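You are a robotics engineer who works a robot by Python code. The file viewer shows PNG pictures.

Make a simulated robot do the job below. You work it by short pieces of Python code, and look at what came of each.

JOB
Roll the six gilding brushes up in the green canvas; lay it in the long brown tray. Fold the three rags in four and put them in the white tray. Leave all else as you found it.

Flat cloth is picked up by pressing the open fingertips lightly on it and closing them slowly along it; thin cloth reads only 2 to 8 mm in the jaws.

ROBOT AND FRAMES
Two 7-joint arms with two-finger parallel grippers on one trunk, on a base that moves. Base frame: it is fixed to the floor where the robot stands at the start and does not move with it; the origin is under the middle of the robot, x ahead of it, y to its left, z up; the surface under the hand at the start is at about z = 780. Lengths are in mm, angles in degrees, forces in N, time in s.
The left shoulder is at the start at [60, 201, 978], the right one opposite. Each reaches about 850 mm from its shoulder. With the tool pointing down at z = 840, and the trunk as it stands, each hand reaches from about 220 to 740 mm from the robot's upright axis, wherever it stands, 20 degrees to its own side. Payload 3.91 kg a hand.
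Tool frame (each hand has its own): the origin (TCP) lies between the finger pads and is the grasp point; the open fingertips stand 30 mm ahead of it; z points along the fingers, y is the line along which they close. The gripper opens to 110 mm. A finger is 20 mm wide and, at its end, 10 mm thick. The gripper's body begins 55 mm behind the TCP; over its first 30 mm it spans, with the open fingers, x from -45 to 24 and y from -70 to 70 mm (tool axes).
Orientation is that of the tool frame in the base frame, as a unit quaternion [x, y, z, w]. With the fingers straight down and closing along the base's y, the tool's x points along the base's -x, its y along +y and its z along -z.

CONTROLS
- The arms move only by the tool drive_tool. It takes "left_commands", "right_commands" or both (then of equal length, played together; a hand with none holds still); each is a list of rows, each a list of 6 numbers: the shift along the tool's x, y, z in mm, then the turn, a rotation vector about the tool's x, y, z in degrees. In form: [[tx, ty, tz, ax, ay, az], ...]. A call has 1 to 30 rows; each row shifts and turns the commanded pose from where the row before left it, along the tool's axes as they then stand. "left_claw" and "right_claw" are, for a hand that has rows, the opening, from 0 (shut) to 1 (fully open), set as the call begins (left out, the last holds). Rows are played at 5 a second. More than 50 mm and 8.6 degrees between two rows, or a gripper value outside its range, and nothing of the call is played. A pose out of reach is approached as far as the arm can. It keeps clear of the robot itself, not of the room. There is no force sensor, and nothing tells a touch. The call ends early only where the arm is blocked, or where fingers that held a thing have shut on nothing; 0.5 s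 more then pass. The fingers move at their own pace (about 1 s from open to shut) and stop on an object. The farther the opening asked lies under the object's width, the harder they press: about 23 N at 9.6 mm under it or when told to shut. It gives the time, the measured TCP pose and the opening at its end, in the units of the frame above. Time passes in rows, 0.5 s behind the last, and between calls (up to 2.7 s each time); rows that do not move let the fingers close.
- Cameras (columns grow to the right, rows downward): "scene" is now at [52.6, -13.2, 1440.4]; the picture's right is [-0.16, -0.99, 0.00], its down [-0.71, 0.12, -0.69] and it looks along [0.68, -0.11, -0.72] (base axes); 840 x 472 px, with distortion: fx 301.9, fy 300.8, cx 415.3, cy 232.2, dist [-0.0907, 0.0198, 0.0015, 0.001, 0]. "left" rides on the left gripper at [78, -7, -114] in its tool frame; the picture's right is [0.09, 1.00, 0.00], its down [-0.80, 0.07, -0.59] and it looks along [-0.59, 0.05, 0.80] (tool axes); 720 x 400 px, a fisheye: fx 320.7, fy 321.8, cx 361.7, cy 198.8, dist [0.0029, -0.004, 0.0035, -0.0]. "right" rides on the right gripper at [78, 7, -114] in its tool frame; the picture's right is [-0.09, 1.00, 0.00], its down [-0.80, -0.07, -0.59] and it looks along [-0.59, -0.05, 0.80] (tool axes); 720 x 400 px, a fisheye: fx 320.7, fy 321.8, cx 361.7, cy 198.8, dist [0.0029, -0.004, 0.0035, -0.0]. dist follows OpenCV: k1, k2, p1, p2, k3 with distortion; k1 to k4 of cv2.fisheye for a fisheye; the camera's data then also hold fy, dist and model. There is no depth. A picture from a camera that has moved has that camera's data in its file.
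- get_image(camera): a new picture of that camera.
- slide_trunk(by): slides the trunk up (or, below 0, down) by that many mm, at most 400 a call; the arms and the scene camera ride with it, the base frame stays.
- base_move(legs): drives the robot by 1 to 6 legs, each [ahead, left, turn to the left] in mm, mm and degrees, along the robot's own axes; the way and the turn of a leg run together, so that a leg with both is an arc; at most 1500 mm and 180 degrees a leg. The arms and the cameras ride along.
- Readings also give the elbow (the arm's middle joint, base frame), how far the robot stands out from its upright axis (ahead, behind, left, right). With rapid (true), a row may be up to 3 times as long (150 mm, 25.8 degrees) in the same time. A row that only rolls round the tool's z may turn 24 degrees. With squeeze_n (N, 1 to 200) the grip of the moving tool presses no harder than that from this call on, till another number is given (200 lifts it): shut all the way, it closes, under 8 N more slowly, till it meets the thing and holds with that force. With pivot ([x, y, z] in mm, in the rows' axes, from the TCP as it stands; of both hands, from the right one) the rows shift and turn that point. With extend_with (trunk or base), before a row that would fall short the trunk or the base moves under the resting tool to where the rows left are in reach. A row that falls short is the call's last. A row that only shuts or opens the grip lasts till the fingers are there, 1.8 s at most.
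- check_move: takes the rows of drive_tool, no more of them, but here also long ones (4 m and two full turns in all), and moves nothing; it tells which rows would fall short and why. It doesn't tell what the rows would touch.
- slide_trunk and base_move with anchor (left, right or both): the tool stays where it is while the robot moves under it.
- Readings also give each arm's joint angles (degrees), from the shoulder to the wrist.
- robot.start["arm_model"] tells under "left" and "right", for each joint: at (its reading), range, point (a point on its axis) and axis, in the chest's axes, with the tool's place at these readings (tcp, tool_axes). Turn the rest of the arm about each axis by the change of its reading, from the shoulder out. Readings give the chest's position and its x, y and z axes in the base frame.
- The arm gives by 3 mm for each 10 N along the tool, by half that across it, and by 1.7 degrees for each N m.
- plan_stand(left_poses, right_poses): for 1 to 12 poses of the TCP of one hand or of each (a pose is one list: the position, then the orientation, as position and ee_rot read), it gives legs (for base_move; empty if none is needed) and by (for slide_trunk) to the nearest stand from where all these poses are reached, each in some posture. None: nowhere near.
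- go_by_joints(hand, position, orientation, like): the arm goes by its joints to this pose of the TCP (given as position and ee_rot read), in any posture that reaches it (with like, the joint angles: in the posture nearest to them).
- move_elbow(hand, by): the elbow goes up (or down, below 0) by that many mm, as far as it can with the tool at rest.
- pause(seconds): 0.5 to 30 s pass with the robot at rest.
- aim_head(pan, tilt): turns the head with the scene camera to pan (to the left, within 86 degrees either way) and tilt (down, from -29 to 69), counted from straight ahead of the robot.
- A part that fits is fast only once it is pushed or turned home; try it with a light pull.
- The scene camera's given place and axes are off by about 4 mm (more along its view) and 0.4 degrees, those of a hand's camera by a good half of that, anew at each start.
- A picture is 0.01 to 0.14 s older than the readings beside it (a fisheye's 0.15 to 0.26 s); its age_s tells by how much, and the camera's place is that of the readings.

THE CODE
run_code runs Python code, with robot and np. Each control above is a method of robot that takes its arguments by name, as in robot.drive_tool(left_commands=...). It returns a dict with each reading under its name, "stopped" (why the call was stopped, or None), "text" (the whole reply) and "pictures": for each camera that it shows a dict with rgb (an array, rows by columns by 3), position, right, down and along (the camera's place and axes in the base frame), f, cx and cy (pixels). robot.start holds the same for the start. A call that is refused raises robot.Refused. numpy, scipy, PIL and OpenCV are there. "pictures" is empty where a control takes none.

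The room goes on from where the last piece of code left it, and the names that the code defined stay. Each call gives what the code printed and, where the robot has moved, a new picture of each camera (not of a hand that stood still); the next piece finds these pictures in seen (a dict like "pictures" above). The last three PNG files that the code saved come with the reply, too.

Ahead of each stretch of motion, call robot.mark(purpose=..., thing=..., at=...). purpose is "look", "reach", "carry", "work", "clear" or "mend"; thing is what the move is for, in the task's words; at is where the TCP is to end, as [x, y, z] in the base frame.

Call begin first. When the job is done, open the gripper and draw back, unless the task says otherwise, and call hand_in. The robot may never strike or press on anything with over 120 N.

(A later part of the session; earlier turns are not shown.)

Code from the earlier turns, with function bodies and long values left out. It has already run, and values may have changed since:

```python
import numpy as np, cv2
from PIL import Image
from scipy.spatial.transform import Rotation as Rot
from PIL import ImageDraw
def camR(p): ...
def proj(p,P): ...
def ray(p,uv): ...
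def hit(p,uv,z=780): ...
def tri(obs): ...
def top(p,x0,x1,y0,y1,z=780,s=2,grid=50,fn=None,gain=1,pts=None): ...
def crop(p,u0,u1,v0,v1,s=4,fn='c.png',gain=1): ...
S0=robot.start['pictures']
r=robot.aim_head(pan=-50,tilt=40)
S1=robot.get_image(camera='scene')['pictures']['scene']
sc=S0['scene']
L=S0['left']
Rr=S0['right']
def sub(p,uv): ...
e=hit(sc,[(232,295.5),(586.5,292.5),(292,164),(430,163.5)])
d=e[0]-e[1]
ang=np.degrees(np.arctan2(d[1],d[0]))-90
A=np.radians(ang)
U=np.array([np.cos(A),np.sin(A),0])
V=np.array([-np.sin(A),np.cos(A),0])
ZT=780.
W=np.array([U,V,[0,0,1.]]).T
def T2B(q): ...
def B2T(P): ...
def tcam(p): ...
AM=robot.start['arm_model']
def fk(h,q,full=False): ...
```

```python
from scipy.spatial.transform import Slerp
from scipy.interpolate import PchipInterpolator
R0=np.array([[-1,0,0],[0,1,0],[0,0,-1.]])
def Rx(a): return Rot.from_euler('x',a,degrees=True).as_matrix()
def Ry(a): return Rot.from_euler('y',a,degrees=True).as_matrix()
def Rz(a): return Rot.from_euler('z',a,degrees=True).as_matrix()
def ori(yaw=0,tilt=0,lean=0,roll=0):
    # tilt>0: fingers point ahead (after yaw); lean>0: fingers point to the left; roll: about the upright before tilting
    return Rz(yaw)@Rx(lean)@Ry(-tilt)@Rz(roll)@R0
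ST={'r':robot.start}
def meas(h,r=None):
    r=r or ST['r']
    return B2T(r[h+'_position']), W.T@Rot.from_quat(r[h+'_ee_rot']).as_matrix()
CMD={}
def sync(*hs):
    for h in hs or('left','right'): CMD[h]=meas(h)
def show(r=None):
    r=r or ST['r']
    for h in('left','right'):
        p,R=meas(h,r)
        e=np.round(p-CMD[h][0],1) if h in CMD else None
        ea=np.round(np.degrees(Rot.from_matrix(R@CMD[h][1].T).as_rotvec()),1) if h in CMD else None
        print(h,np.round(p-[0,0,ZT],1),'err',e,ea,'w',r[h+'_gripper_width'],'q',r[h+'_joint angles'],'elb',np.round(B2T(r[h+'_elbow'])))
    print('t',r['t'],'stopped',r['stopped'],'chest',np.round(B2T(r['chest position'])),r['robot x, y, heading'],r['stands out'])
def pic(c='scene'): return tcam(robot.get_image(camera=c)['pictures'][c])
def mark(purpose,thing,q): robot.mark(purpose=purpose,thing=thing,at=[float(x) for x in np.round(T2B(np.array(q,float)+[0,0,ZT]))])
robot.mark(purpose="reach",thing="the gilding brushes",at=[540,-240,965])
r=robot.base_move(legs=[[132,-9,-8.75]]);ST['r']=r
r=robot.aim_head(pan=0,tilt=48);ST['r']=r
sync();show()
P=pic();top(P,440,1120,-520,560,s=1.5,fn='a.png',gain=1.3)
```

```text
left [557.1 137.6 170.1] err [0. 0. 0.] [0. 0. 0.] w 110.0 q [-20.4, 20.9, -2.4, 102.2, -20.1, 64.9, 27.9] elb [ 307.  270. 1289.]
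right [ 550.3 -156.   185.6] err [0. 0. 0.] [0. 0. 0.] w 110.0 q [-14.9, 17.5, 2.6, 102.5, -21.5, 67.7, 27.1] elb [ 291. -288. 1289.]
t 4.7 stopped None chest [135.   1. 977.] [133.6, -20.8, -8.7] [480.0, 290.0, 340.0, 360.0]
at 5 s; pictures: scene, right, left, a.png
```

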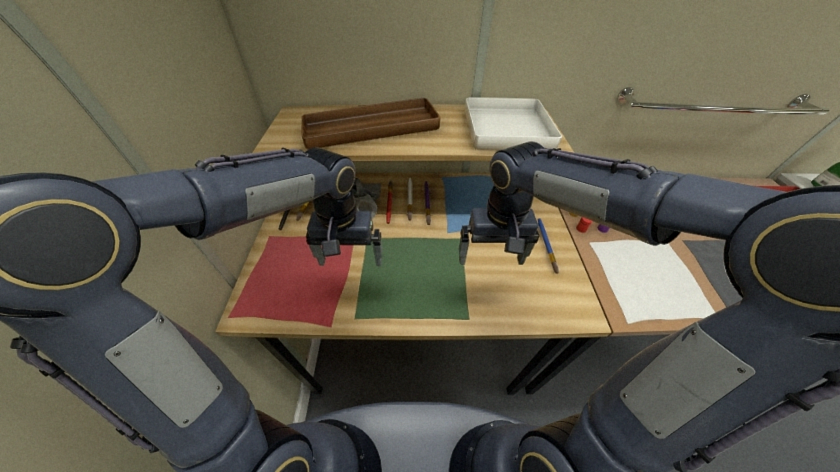

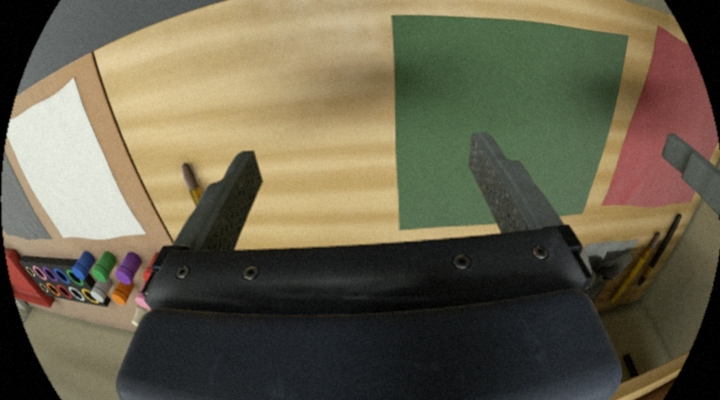

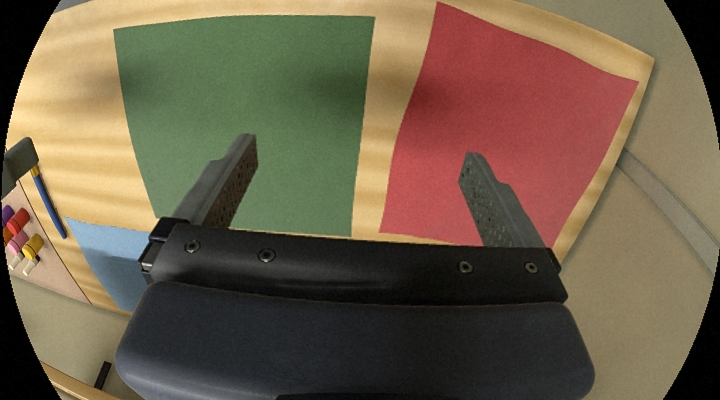

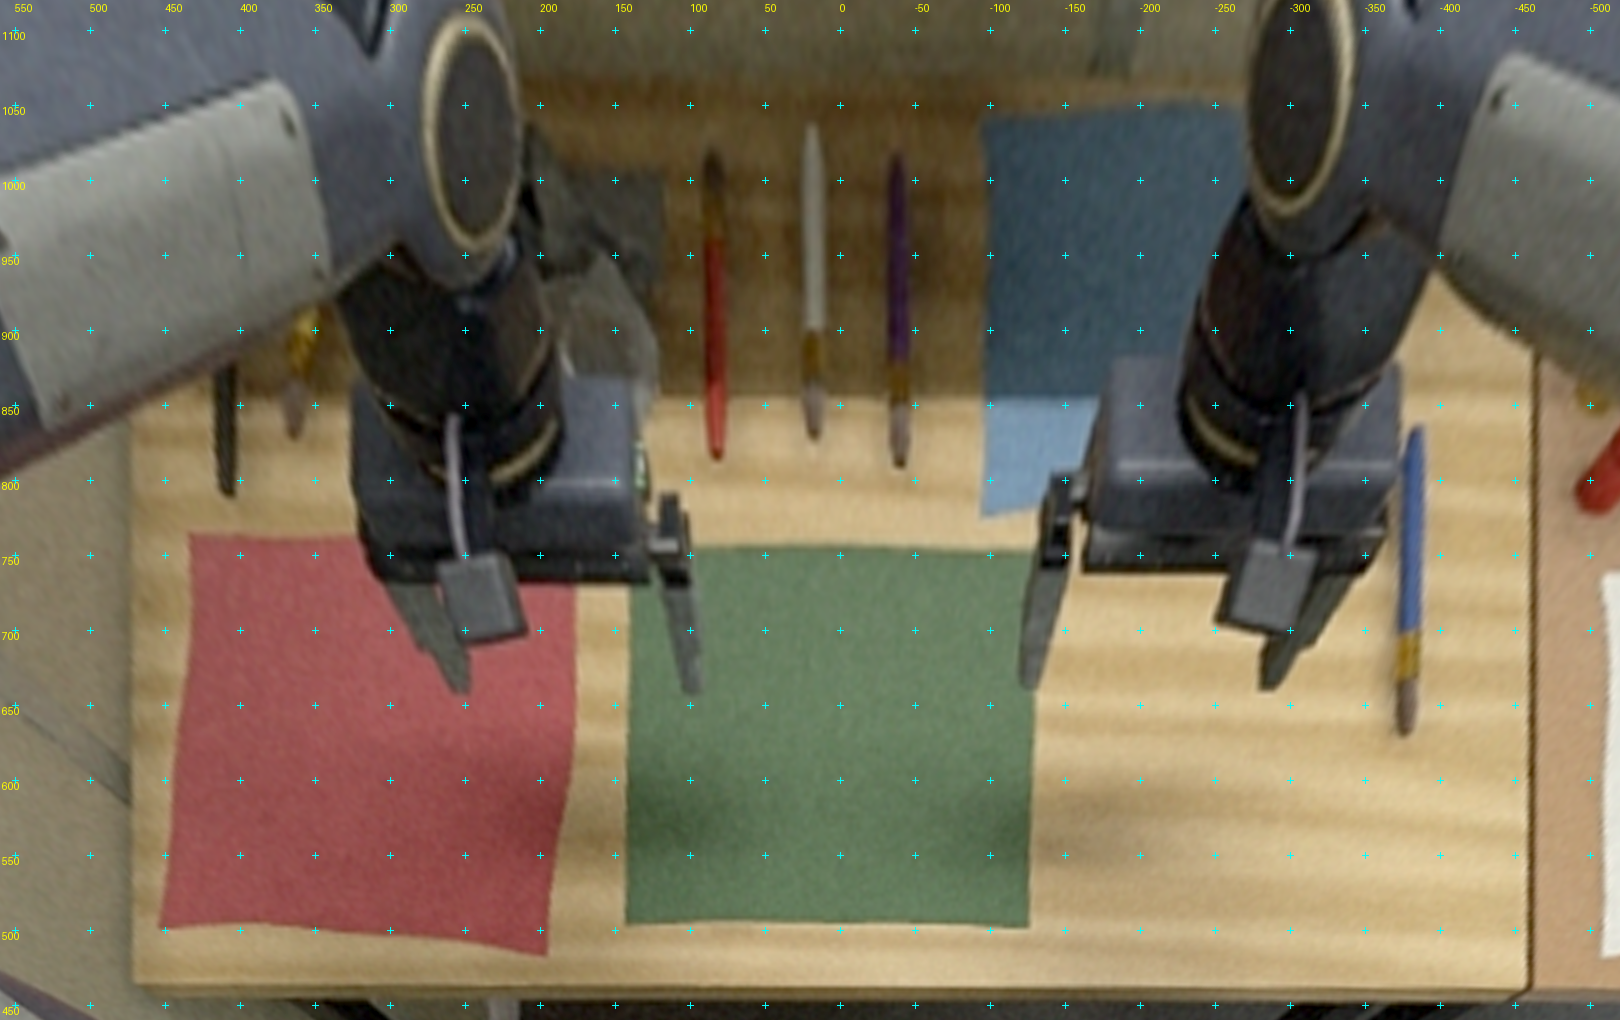

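```python
from scipy.optimize import least_squares
raw={}
raw['s0']=tcam(S0['scene']);raw['l0']=tcam(S0['left']);raw['r0']=tcam(S0['right']);raw['s1']=tcam(S1)
raw['s2']=pic('scene');raw['l2']=pic('left');raw['r2']=pic('right')
def corner(p,q,e1,e2,Ln=28):
    # refine a cloth corner by fitting its two edges in a top view; q approx (u,v); e1,e2 edge directions
    from scipy.ndimage import map_coordinates,gaussian_filter1d
    img=p['rgb'].astype(float);lines=[]
    for e in(e1,e2):
        e=np.array(e,float);e/=np.linalg.norm(e);n=np.array([-e[1],e[0]]);pts=[]
        for s in np.arange(10,10+Ln,2.):
            ts=np.arange(-14,14,.25);Q=np.array(q)+s*e+ts[:,None]*n
            uv=proj(p,np.c_[Q,np.full(len(Q),ZT)])
            c=np.stack([map_coordinates(img[...,k],[uv[:,1],uv[:,0]],order=1) for k in range(3)],1)
            g=np.linalg.norm(gaussian_filter1d(c,5,axis=0,order=1),axis=1);pts.append(Q[np.argmax(g)])
        pts=np.array(pts);m=pts.mean(0);d=np.linalg.svd(pts-m)[2][0];lines.append((m,d))
    (m1,d1),(m2,d2)=lines;t=np.linalg.solve(np.array([d1,-d2]).T,m2-m1);return m1+t[0]*d1
pts=dict(cNL=((499,142),(1,0),(0,-1),'s0 l0 r0 s1 s2 l2 r2'),cNR=((498,-125),(1,0),(0,1),'s0 l0 r0 s1 s2 l2 r2'),rNR=((479,195),(1,-.1),(.15,1),'s0 l0 r0 s1 s2 l2'),cFL=((750,140),(-1,0),(0,-1),'s0 s1 r2'),rNL=((497,452),(1,-.1),(0,-1),'s0 s2 l2'),rFR=((742,175),(-1,0),(0,1),'s0 s1 l2 r2'),cFR=((746,-128),(-1,0),(0,1),'r2'))
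OBS=[]
for k,(q,e1,e2,vs) in pts.items():
    out=[]
    for v in vs.split():
        c=corner(raw[v],q,e1,e2);out.append((v,np.round(c,1).tolist()));OBS.append((k,v,proj(raw[v],[*c,ZT])[0]))
    print(k,out)
crop(raw['s2'],290,560,200,290,6,'a.png',1.3)
```

```text
cNL [('s0', [504.9, 144.4]), ('l0', [496.2, 143.0]), ('r0', [495.6, 146.0]), ('s1', [503.6, 138.1]), ('s2', [503.7, 143.9]), ('l2', [508.8, 142.3]), ('r2', [495.4, 147.3])]
cNR [('s0', [502.4, -127.1]), ('l0', [492.5, -122.7]), ('r0', [494.1, -126.0]), ('s1', [502.9, -132.0]), ('s2', [500.0, -126.3]), ('l2', [495.0, -123.6]), ('r2', [494.2, -125.4])]
rNR [('s0', [482.5, 198.1]), ('l0', [473.8, 193.8]), ('r0', [473.9, 197.4]), ('s1', [482.9, 193.2]), ('s2', [481.6, 195.2]), ('l2', [461.3, 194.5])]
cFL [('s0', [758.4, 139.8]), ('s1', [757.1, 135.1]), ('r2', [739.2, 144.5])]
rNL [('s0', [499.3, 455.4]), ('s2', [500.0, 454.8]), ('l2', [494.3, 449.9])]
rFR [('s0', [744.2, 176.0]), ('s1', [744.6, 169.0]), ('l2', [749.4, 170.4]), ('r2', [737.7, 177.0])]
cFR [('r2', [746.2, -127.8])]
at 5 s; pictures: a.png
```

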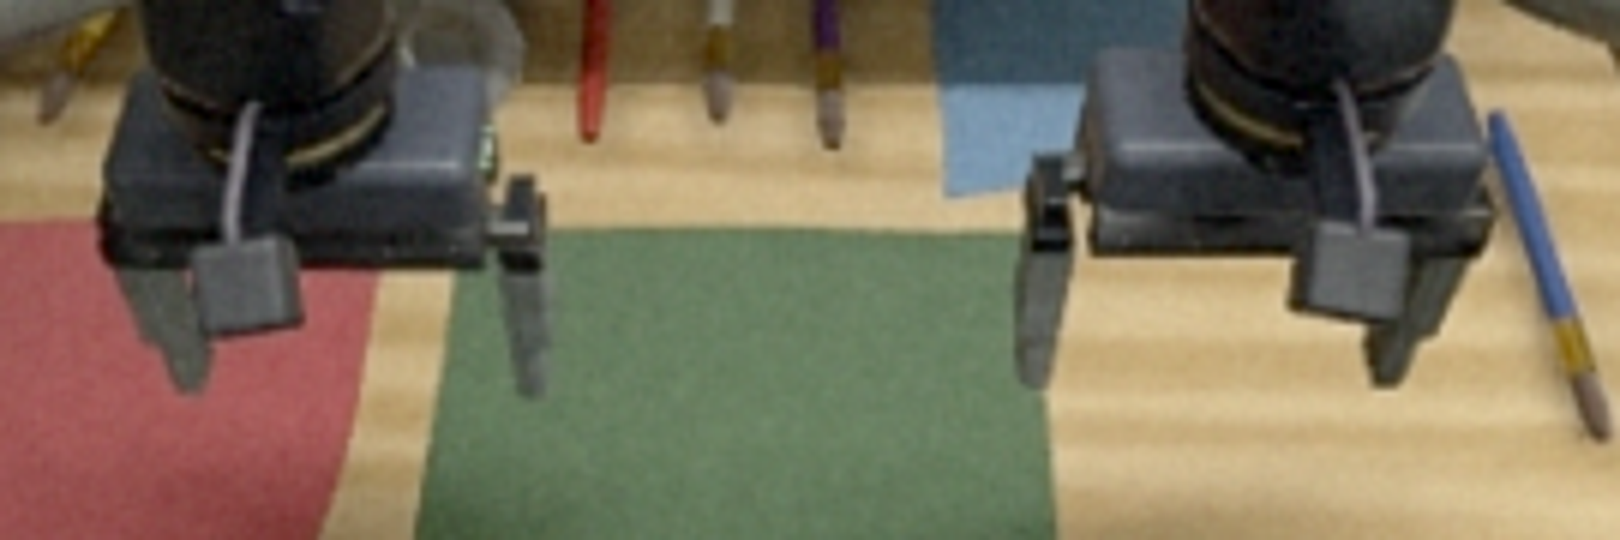

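```python
def tips(h,r=None,w=None):
    p,R=meas(h,r);w=(r or ST['r'])[h+'_gripper_width'] if w is None else w
    return np.array([p+R@[x,s*(w/2+y),30] for s in(-1,1) for x,y in((10,0),(-10,0),(-10,10),(10,10))])
def over(p,Q,u0,u1,v0,v1,s=4,fn='a.png',gain=1.3):
    I=crop(p,u0,u1,v0,v1,s,None,gain);D=ImageDraw.Draw(I)
    for u,v in proj(p,Q):
        a,b=(u+.5-u0)*s,(v+.5-v0)*s;D.ellipse([a-2,b-2,a+2,b+2],outline=(255,0,255))
    if fn:I.save(fn)
    return I
def stack(ims,fn,vert=True):
    w=max(i.width for i in ims) if vert else sum(i.width for i in ims);h=sum(i.height for i in ims) if vert else max(i.height for i in ims)
    O=Image.new('RGB',(w,h));o=0
    for i in ims:
        O.paste(i,(0,o) if vert else (o,0));o+=i.height if vert else i.width
    O.save(fn)
stack([over(raw['s2'],np.r_[tips('left'),tips('right')],290,560,235,280,6,None),over(raw['l2'],tips('left'),215,510,120,200,5.5,None),over(raw['r2'],tips('right'),215,510,120,200,5.5,None)],'a.png')
stack([top(raw['l2'],450,800,-200,500,s=1.6),top(raw['r2'],450,800,-420,280,s=1.6)],'b.png')
```

```text
at 5 s; pictures: a.png, b.png
```

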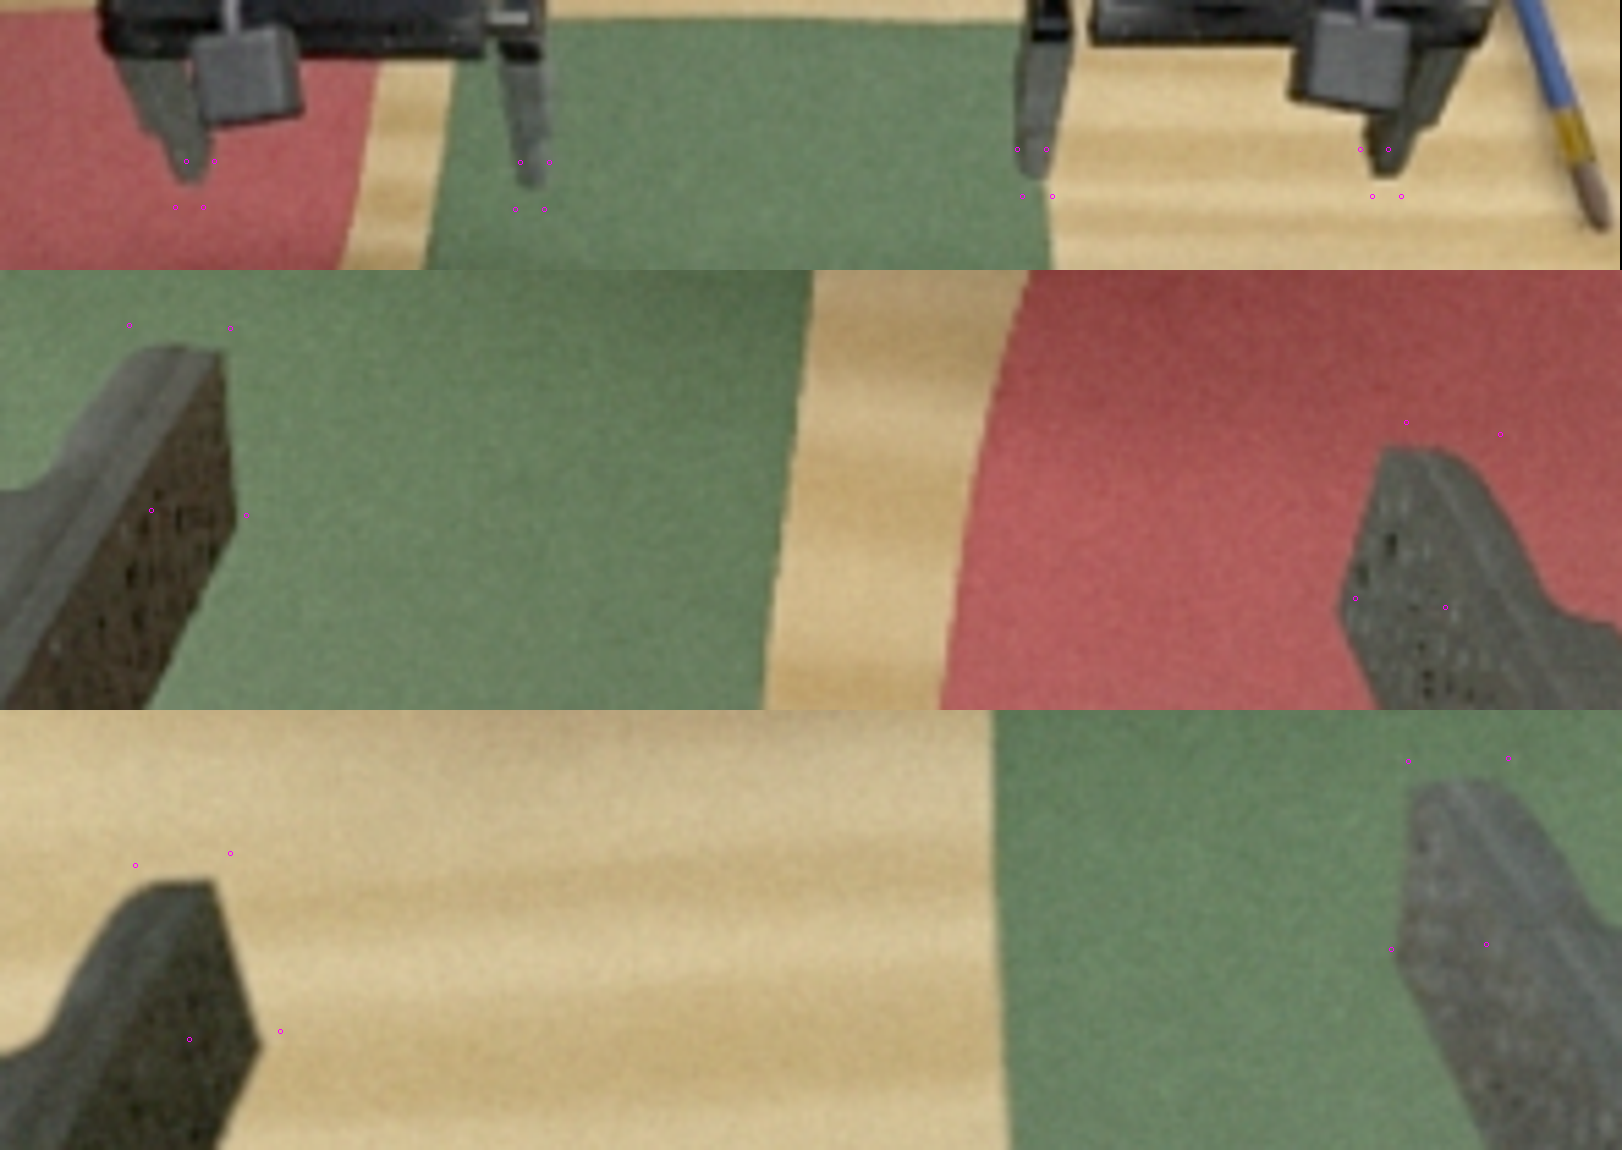

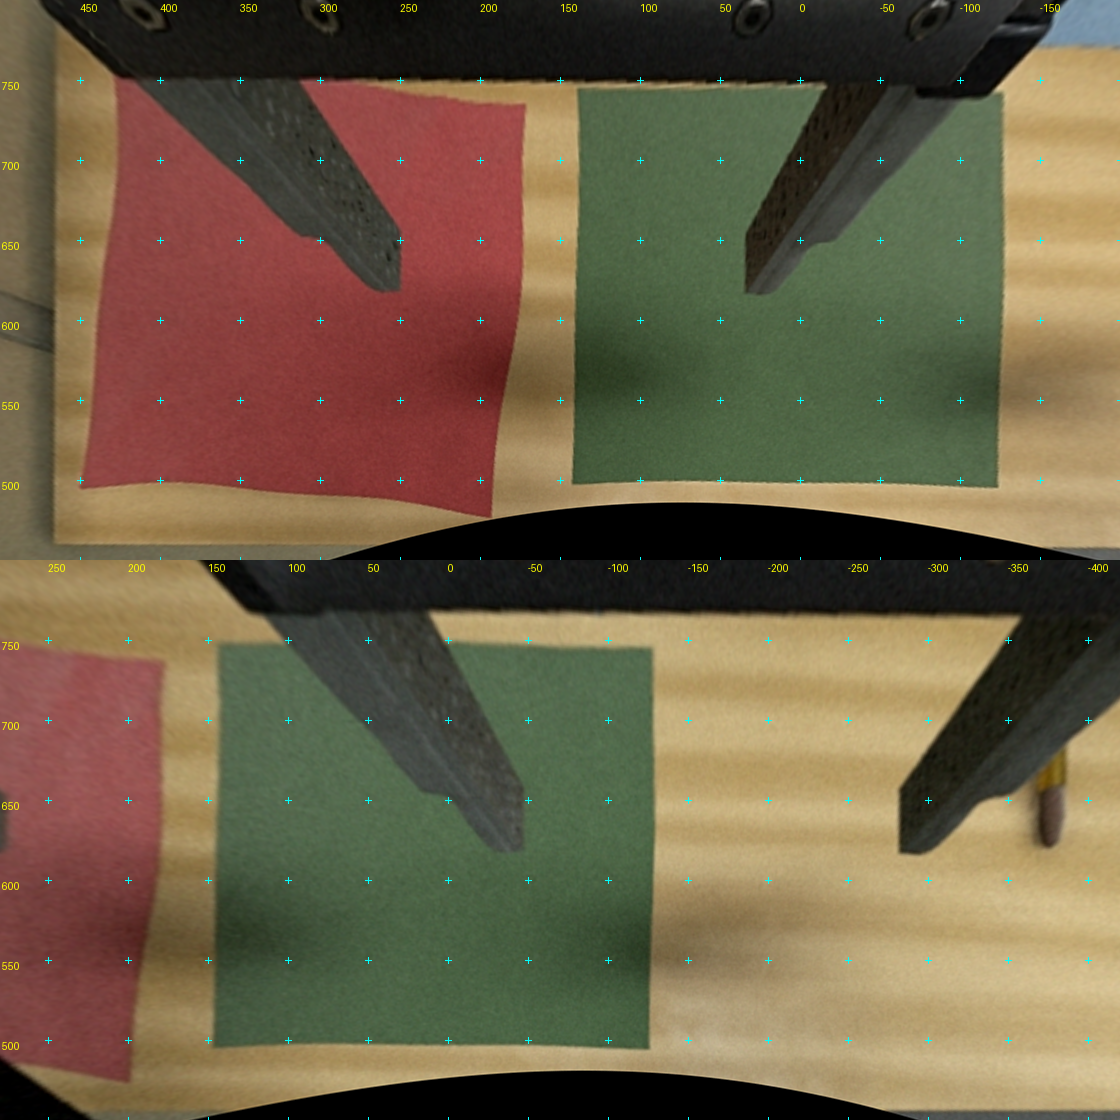

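```python
def corr(p,c):
    q=dict(p);R=camR(p);R2=R@Rot.from_rotvec(np.radians(c[3:6])).as_matrix()
    q['position']=np.array(p['position'])+R@c[:3];q['right'],q['down'],q['along']=R2.T;return q
OB=[o for o in OBS if (o[0],o[1]) not in(('cNL','l2'),('rNR','l2'),('cFL','r2'),('rFR','l2'),('rFR','r2'),('cFR','r2'))]
for k,v,q in(('cNL','l2',(497.5,142.3)),('rNR','l2',(476.5,192.7)),('cFL','l2',(745.2,139)),('rFR','l2',(735,171.5)),('cFL','r2',(747.5,143.7)),('rFR','r2',(736.8,177.2))):
    OB.append((k,v,proj(raw[v],[*q,ZT])[0]))
names=sorted({o[0] for o in OB})
FO=[('l2','left',(1,-55),(254.9,134.0)),('l2','left',(-1,-55),(257.8,165.9)),('l2','left',(1,55),(465.8,151.7)),('l2','left',(-1,55),(457.6,181.3)),
('r2','right',(1,-55),(253.4,150.4)),('r2','right',(-1,-55),(262.1,180.8)),('r2','right',(1,55),(470.9,133.1)),('r2','right',(-1,55),(468.3,164.6)),
('s2','left',(1,58.5),(321.2,265.3)),('s2','left',(1,-58.5),(378,265.8)),('s2','right',(1,58.5),(461.8,264.7)),('s2','right',(1,-58.5),(520.5,264.2))]
def res(x):
    C=dict(s=x[:6],l=x[6:12],r=x[12:18]);z=x[18];hw=x[19];Q=x[20:].reshape(-1,2);o=[]
    for k,v,uv in OB: o+=list((proj(corr(raw[v],C[v[0]]),[*Q[names.index(k)],z])[0]-uv)/.5)
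    for v,h,(sx,y),uv in FO:
        p,R=meas(h);o+=list((proj(corr(raw[v],C[v[0]]),p+R@[sx*hw,y,30])[0]-uv)/.8)
    o+=list(x[:6]/[3,3,4,.4,.4,.4])+list(x[6:12]/[2,2,2,.25,.25,.25])+list(x[12:18]/[2,2,2,.25,.25,.25])+[(z-781)/5,(hw-10)/1]
    return np.array(o)
x0=np.r_[np.zeros(18),780,10,np.array([pts[k][0] for k in names],float).ravel()]
s=least_squares(res,x0,loss='soft_l1');x=s.x
print(np.round(x[:18].reshape(3,6),2),x[18:20],dict(zip(names,np.round(x[20:].reshape(-1,2),1).tolist())),np.round(res(x),1))
CC=dict(scene=x[:6],left=x[6:12],right=x[12:18])
def pic(c='scene'): return corr(tcam(robot.get_image(camera=c)['pictures'][c]),CC[c])
P=pic();top(P,700,1120,-450,500,z=787,s=1.7,fn='a.png',gain=1.4)
a=corr(raw['s0'],CC['scene']);b=corr(raw['s1'],CC['scene'])
top(b,700,1120,-450,500,z=787,s=1.7,fn='b.png',gain=1.5)
print('shelf',tri([(a,(552,138.5)),(b,(329.5,168.5)),(P,(573,155))]))
print(hit(P,[(420,155),(420,160)],1033),hit(a,[(420,141),(420,145)],1033))
crop(P,240,600,85,175,4.5,'c.png')
```

```text
[[ 0.88  1.42 -0.29 -0.48 -0.12 -0.23]
 [ 1.44 -1.11 -2.15  0.05  0.08 -0.23]
 [ 1.68 -2.38  2.73 -0.08 -0.31 -0.13]] [777.64386854   9.38594574] {'cFL': [745.8, 140.8], 'cNL': [495.5, 143.6], 'cNR': [493.9, -126.0], 'rFR': [734.9, 174.0], 'rNL': [490.6, 454.1], 'rNR': [473.4, 195.0]} [ 0.3  0.3 -0.2 -0.6 -0.6  0.6 -0.9  0.7 -0.2  0.2 -0.8 -0.6 -0.3  0.5
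 -0.2  0.7  0.2  0.2 -0.2  1.2 -0.4 -0.5  0.1  0.2 -1.  -0.6  2.   0.1
 -0.4  0.8  0.3  0.1  3.2 -0.4 -0.4  0.1 -0.4  0.2 -0.4  0.8  0.3 -1.1
 -0.4 -0.  -0.  -0.3  1.6 -1.2 -0.1 -0.2  0.5  0.7  1.6 -0.5 -0.5  0.1
  0.2 -0.4 -0.   0.2  0.2  0.   0.1  0.2 -0.2 -0.4  0.1 -0.2 -0.4 -0.1
  0.3 -0.6  0.5 -0.5  0.4  0.1 -0.1  1.3  1.  -0.1 -0.9 -0.1  1.7 -0.8
 -0.7  0.   0.3  0.5 -0.1 -1.2 -0.3 -0.6  0.7 -0.6 -1.1  0.2  0.3 -0.9
  0.8 -1.2  1.4 -0.3 -1.2 -0.5 -0.7 -0.6]
shelf (array([ 845.63650318, -413.51778109,  997.09014347]), [array([-0.8,  1. ]), array([-0.1, -1.1]), array([0.4, 0.1])])
[[ 782.90547081  -10.51111712 1033.        ]
 [ 762.78815865  -10.33974072 1033.        ]] [[ 766.25651293  -23.81924439 1033.        ]
 [ 745.9119381   -23.45623969 1033.        ]]
at 5 s; pictures: a.png, b.png, c.png
```

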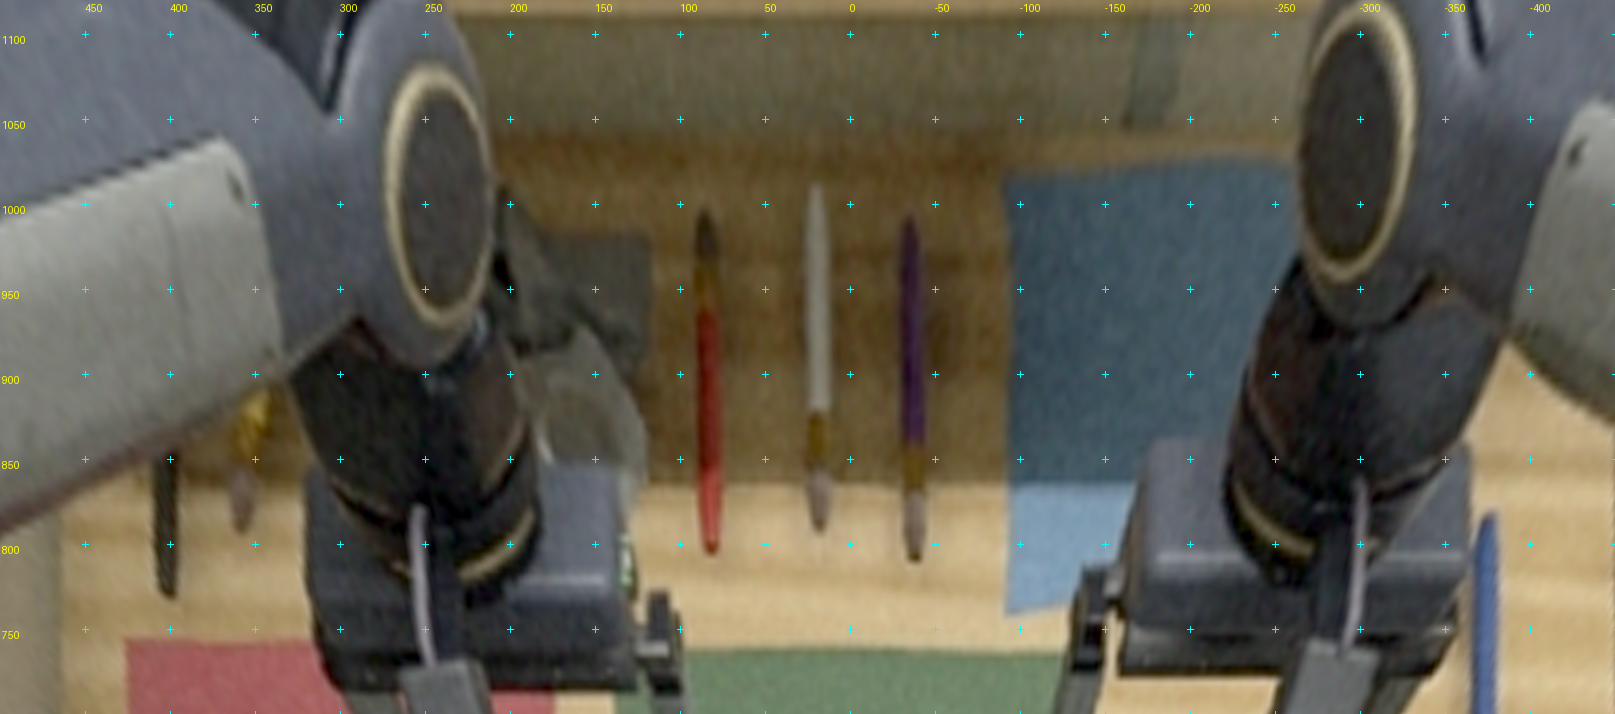

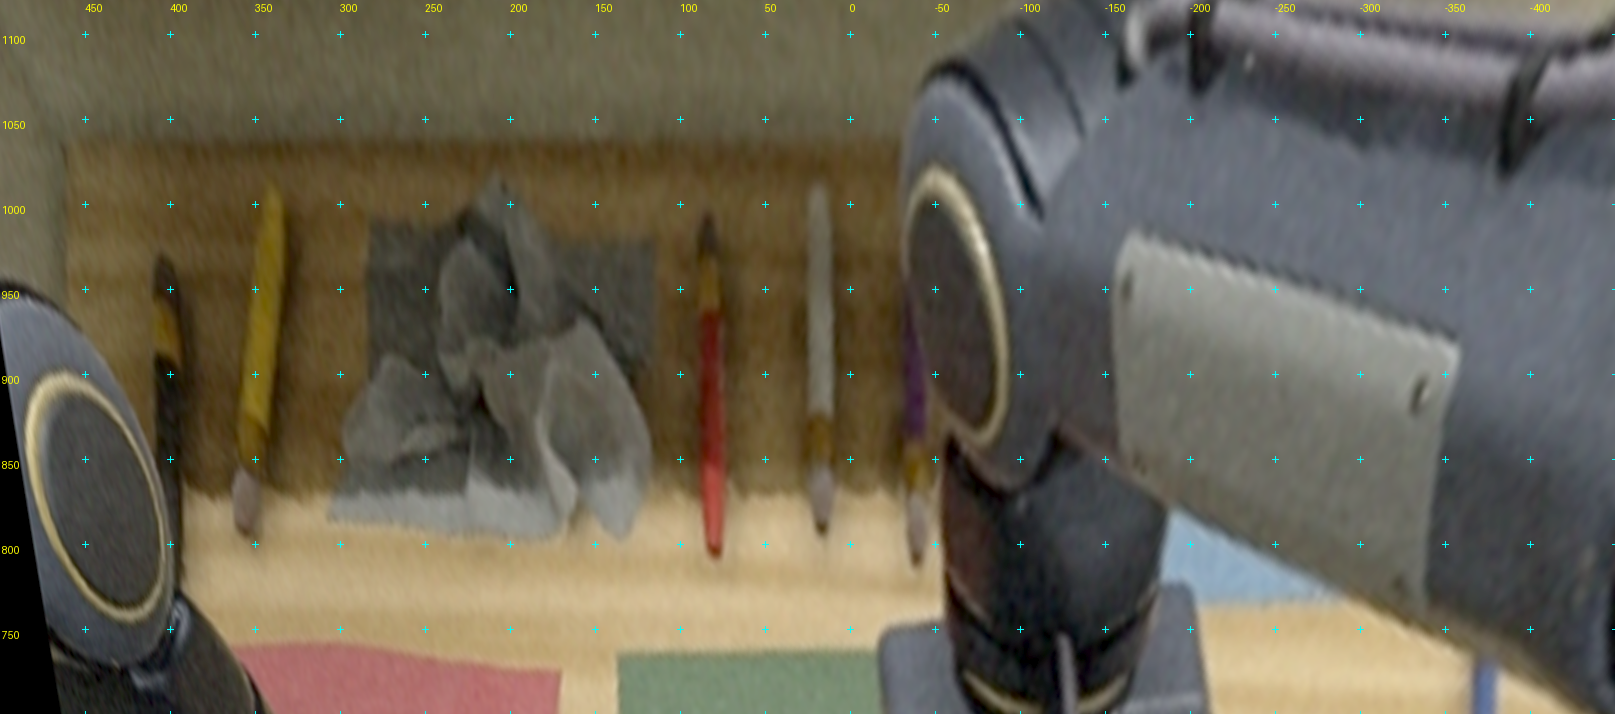

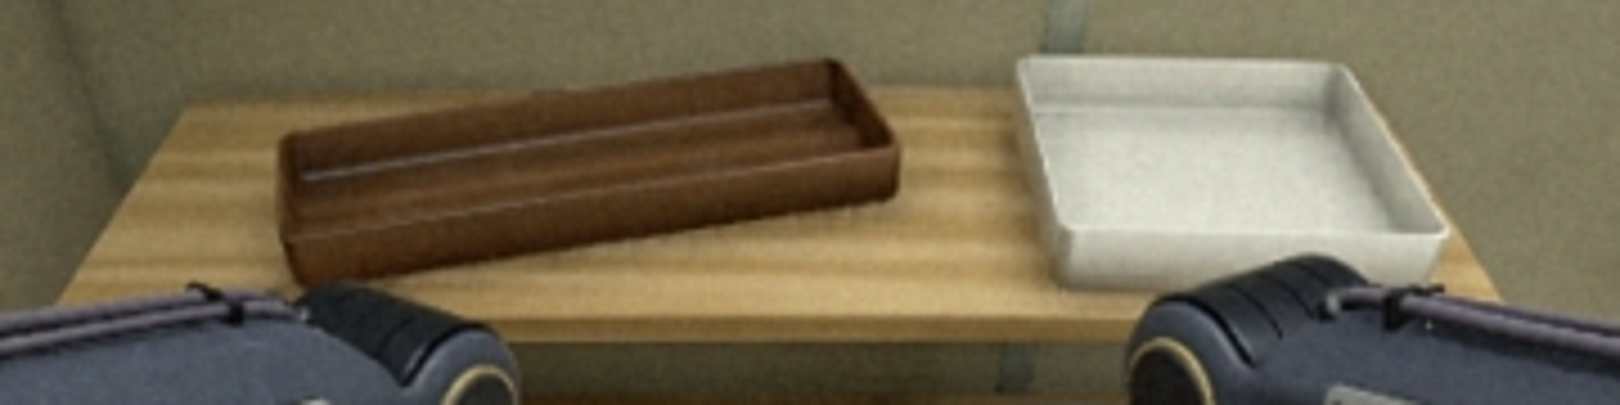

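```python
def prof(p,u0,u1,v0,v1): 
    g=p['rgb'][v0:v1,u0:u1].astype(float).mean(1);return [(v0+i,*np.round(x).astype(int).tolist()) for i,x in enumerate(g)]
print(prof(P,410,450,150,165));print(prof(a,410,430,135,150))
print(prof(P,442,460,100,110));print(prof(a,438,452,94,104))
print(P['position'],a['position'])
stack([crop(P,400,480,95,185,8,None),crop(a,400,480,85,175,8,None),crop(raw['l2'],0,200,280,400,3,None,1.3)],'a.png',False)
```

```text
[(150, 199, 174, 123), (151, 198, 172, 121), (152, 199, 174, 122), (153, 198, 172, 120), (154, 186, 160, 110), (155, 146, 120, 74), (156, 122, 97, 54), (157, 118, 93, 50), (158, 120, 95, 54), (159, 123, 100, 62), (160, 104, 86, 54), (161, 68, 56, 29), (162, 64, 56, 34), (163, 65, 59, 37), (164, 67, 60, 38)]
[(135, 198, 172, 120), (136, 198, 172, 121), (137, 194, 168, 119), (138, 163, 138, 92), (139, 125, 101, 57), (140, 122, 97, 54), (141, 124, 100, 57), (142, 127, 105, 66), (143, 102, 85, 51), (144, 66, 56, 29), (145, 64, 58, 36), (146, 64, 59, 38), (147, 63, 58, 38), (148, 63, 59, 39), (149, 65, 60, 40)]
[(100, 118, 111, 84), (101, 115, 108, 81), (102, 111, 103, 78), (103, 111, 101, 73), (104, 125, 111, 78), (105, 141, 123, 86), (106, 143, 123, 82), (107, 147, 126, 84), (108, 146, 123, 79), (109, 145, 121, 76)]
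[(94, 121, 114, 86), (95, 116, 109, 81), (96, 113, 106, 78), (97, 110, 101, 72), (98, 124, 111, 78), (99, 142, 124, 86), (100, 146, 126, 85), (101, 148, 125, 82), (102, 142, 118, 74), (103, 143, 119, 74)]
[ 1.84081081e+02 -3.60166463e-01  1.43716705e+03] [  52.74914886   -5.99109722 1439.62801595]
at 5 s; pictures: a.png
```

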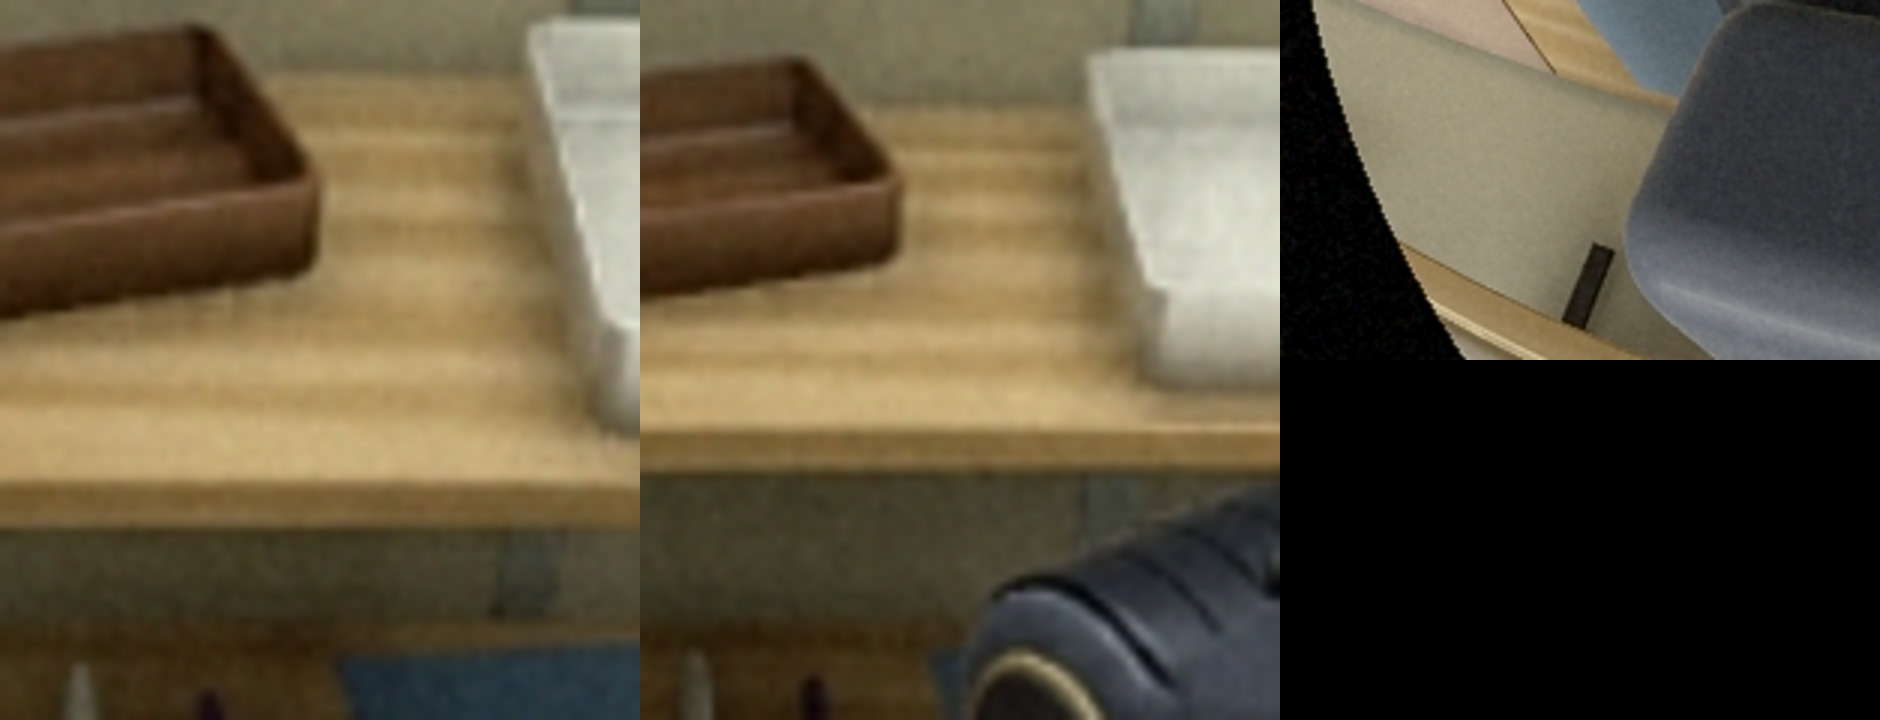

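```python
def tri2(o):
    A_=[];b_=[]
    for p,uv in o:
        v=ray(p,uv)[0];n=np.array([v[2],-v[0]]);n/=np.linalg.norm(n);A_.append(n);b_.append(n@np.array(p['position'])[[0,2]])
    return np.linalg.lstsq(np.array(A_),np.array(b_),rcond=None)[0]
print('front top',tri2([(P,(430,154.7)),(a,(420,138.0))]),'front bottom',tri2([(P,(430,160.2)),(a,(420,143.1))]),'back',tri2([(P,(451,104.0)),(a,(445,98.0))]))
lc=corr(raw['l2'],CC['left'])
# shelf front face in the left hand's view
for z in(1000,1010,1020,1030): print(z,hit(P,[(430,154.7)],z)[0],hit(P,[(430,160.2)],z-18)[0],hit(P,[(451,104)],z)[0],proj(lc,[hit(P,[(430,160.2)],z-18)[0]*[1,0,1]+[0,vv,0] for vv in(-400,-300,-200)]).round(1).tolist())
crop(raw['l2'],20,140,340,400,12,'a.png',1.2)
def rows_from(start,poses):
    p,R=start;o=[]
    for q,Q in poses:
        o.append([float(x) for x in np.r_[R.T@(q-p),np.degrees(Rot.from_matrix(R.T@Q).as_rotvec())]]);p,R=q,Q
    return o
def P3(u,v,h): return np.array([u,v,h+ZT],float)
def chk(h,poses):
    r=robot.check_move(**{h+'_commands':rows_from(CMD[h],[(P3(*q),R) for q,R in poses])});print(r['text'])
chk('left',[((800,380,80),ori(0,45,10)),((870,403,30),ori(0,45,10)),((780,380,70),ori(0,45,10)),((600,20,40),ori(-90,45))])
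```

```text
front top [ 794.9785859  1025.78406406] front bottom [ 793.97479078 1010.7247531 ] back [1064.26961791 1026.54726738]
1000 [ 833.26753063  -36.6185915  1000.        ] [835.05665901 -37.3252246  982.        ] [1121.17530399 -113.03307528 1000.        ] [[5.5, 326.1], [37.9, 344.6], [80.8, 365.7]]
1010 [ 818.41768204  -35.78919631 1010.        ] [820.75475428 -36.51310391 992.        ] [1099.73969434 -110.45573307 1010.        ] [[-2.4, 325.6], [29.4, 344.8], [72.2, 367.0]]
1020 [ 803.56783345  -34.95980111 1020.        ] [ 806.45284955  -35.70098321 1002.        ] [1078.30408469 -107.87839087 1020.        ] [[-10.6, 325.0], [20.6, 344.9], [63.1, 368.2]]
1030 [ 788.71798486  -34.13040592 1030.        ] [ 792.15094482  -34.88886252 1012.        ] [1056.86847504 -105.30104866 1030.        ] [[-19.1, 324.4], [11.4, 345.0], [53.5, 369.4]]
every row is in reach
at 5 s; pictures: scene, a.png
```

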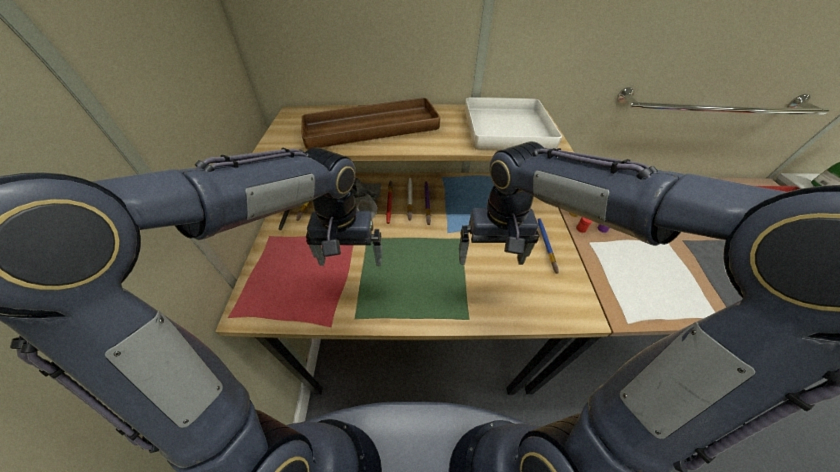

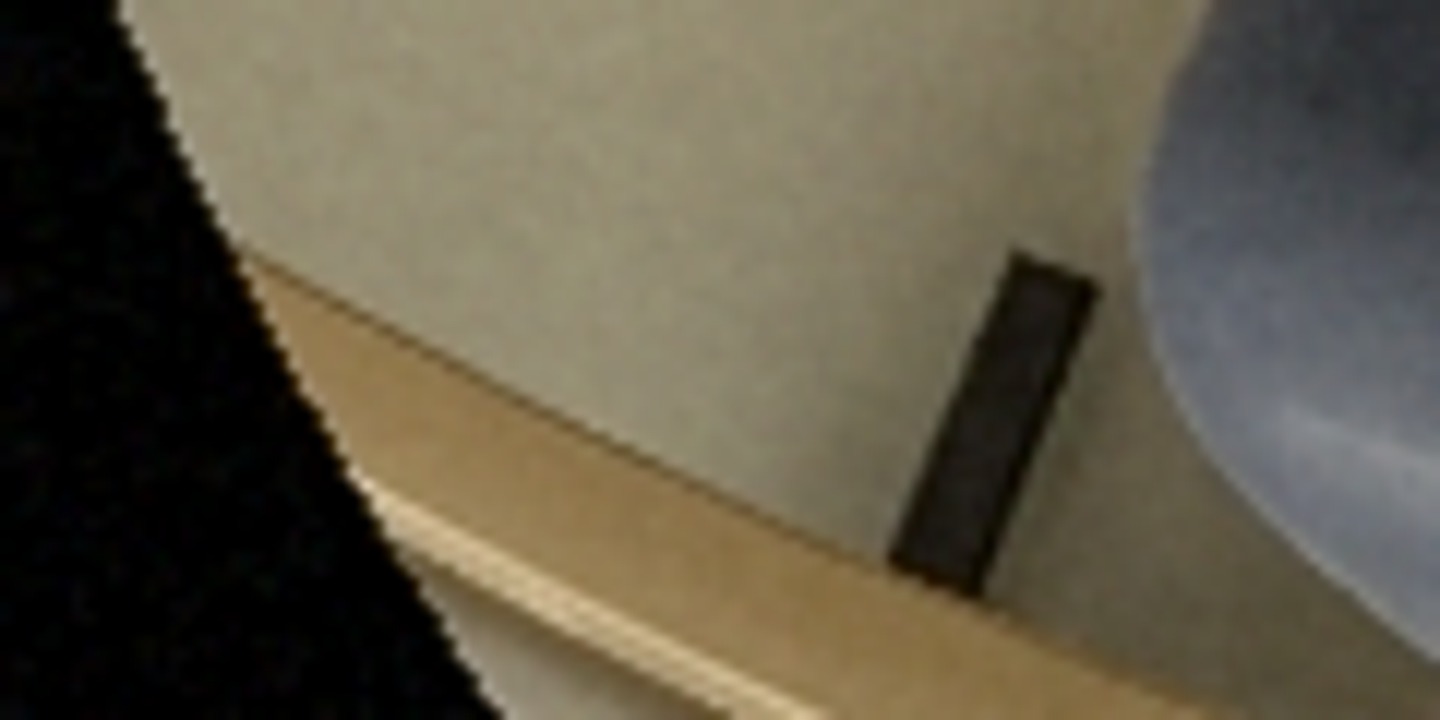

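```python
# pose parameters: u,v,h (over the table), yaw, tilt, lean, roll
def full(q): q=list(q);return np.array(q+[0]*(7-len(q)),float)
def pose(q): return P3(*q[:3]),ori(*q[3:7])
PAR={h:full(meas(h)[0]-[0,0,ZT]) for h in('left','right')}
def dense(h,wps,v,w):
    Q=np.array([PAR[h]]+[full(q) for q in wps]);c=[0]
    for a_,b_ in zip(Q[:-1],Q[1:]):
        c.append(c[-1]+max(np.linalg.norm(b_[:3]-a_[:3])/v,np.linalg.norm(b_[3:]-a_[3:])/w,1e-3))
    D=PchipInterpolator(c,Q)(np.linspace(0,c[-1],400))
    Rs=Rot.from_matrix(np.array([ori(*q[3:]) for q in D]))
    ds=np.maximum(np.linalg.norm(np.diff(D[:,:3],axis=0),axis=1)/v,np.degrees((Rs[:-1].inv()*Rs[1:]).magnitude())/w)+1e-9
    return D,np.r_[0,np.cumsum(ds)]
def sample(D,s,n):
    sp=np.ones(n)
    if n>=4: sp[0]=.6;sp[-1]=.45
    if n>=7: sp[-2]=.8
    t=np.cumsum(sp)/sp.sum()*s[-1]
    return np.array([np.interp(t,s,D[:,k]) for k in range(7)]).T
def plan(left=None,right=None,v=42,w=8,n=None):
    ps={h:dense(h,wp,v,w) for h,wp in(('left',left),('right',right)) if wp is not None}
    m=max(s[-1] for D,s in ps.values());N=n or int(np.ceil(m+(1.2 if m>3 else 0)-1e-2)) or 1
    return {h:sample(D,s,N) for h,(D,s) in ps.items()}
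def play(pl,lc=None,rc=None,dry=False,quiet=False,**kw):
    N=len(next(iter(pl.values())))
    if dry:
        for i in range(0,1):
            k=max(1,int(np.ceil(N/29)));idx=sorted(set(list(range(k-1,N,k))+[N-1]))
            r=robot.check_move(**{h+'_commands':rows_from(CMD[h],[pose(q) for q in Q[idx]]) for h,Q in pl.items()});print(N,'rows:',r['text'])
        return
    for i in range(0,N,30):
        args={h+'_commands':rows_from(CMD[h],[pose(q) for q in Q[i:i+30]]) for h,Q in pl.items()}
        if lc is not None and i==0: args['left_claw']=lc/110
        if rc is not None and i==0: args['right_claw']=rc/110
        r=robot.drive_tool(**args,**kw);ST['r']=r
        for h,Q in pl.items(): PAR[h]=Q[i:i+30][-1].copy();CMD[h]=pose(PAR[h])
        if r['stopped']:
            show();print(r['text']);raise RuntimeError('stopped: %s'%r['stopped'])
    if not quiet: show()
    return r
def go(left=None,right=None,lc=None,rc=None,v=42,w=8,n=None,dry=False,quiet=False,**kw):
    return play(plan(left,right,v,w,n),lc,rc,dry,quiet,**kw)
def grip(lc=None,rc=None,n=1,**kw):
    return play({h:np.tile(PAR[h],(n,1)) for h,c in(('left',lc),('right',rc)) if c is not None},lc,rc,**kw)
Lw=[(700,110,110,0,35),(838,82.5,68,0,45)];Rw=[(660,-330,130,-1,10),(700,-370,75,-2,15)]
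go(Lw,Rw,dry=True)
mark('reach','red and blue gilding brushes',Lw[-1][:3])
r=go(Lw,Rw,lc=40,rc=40)
PL,PR=pic('left'),pic('right')
stack([top(PL,740,1040,-30,200,z=787,s=3,grid=20,gain=1.4),top(PR,560,860,-480,-260,z=787,s=3,grid=20)],'a.png',False)
```

```text
10 rows: every row is in reach
left [837.4  82.8  68.9] err [-0.6  0.3  0.9] [ 0.2  0.2 -0. ] w 40.1 q [-26.3, 58.4, -22.4, 76.4, -52.0, 12.7, 60.4] elb [ 452.  143. 1188.]
right [ 699.6 -370.3   75.2] err [-0.4 -0.3  0.2] [0.1 0.1 0.1] w 40.1 q [13.5, 35.2, -3.8, 82.9, -18.4, 42.8, -5.7] elb [ 382. -338. 1222.]
t 7.9 stopped None chest [136.  -0. 977.] [133.6, -20.8, -8.7] [730.0, 290.0, 290.0, 430.0]
at 8 s; pictures: scene, right, left, a.png
```

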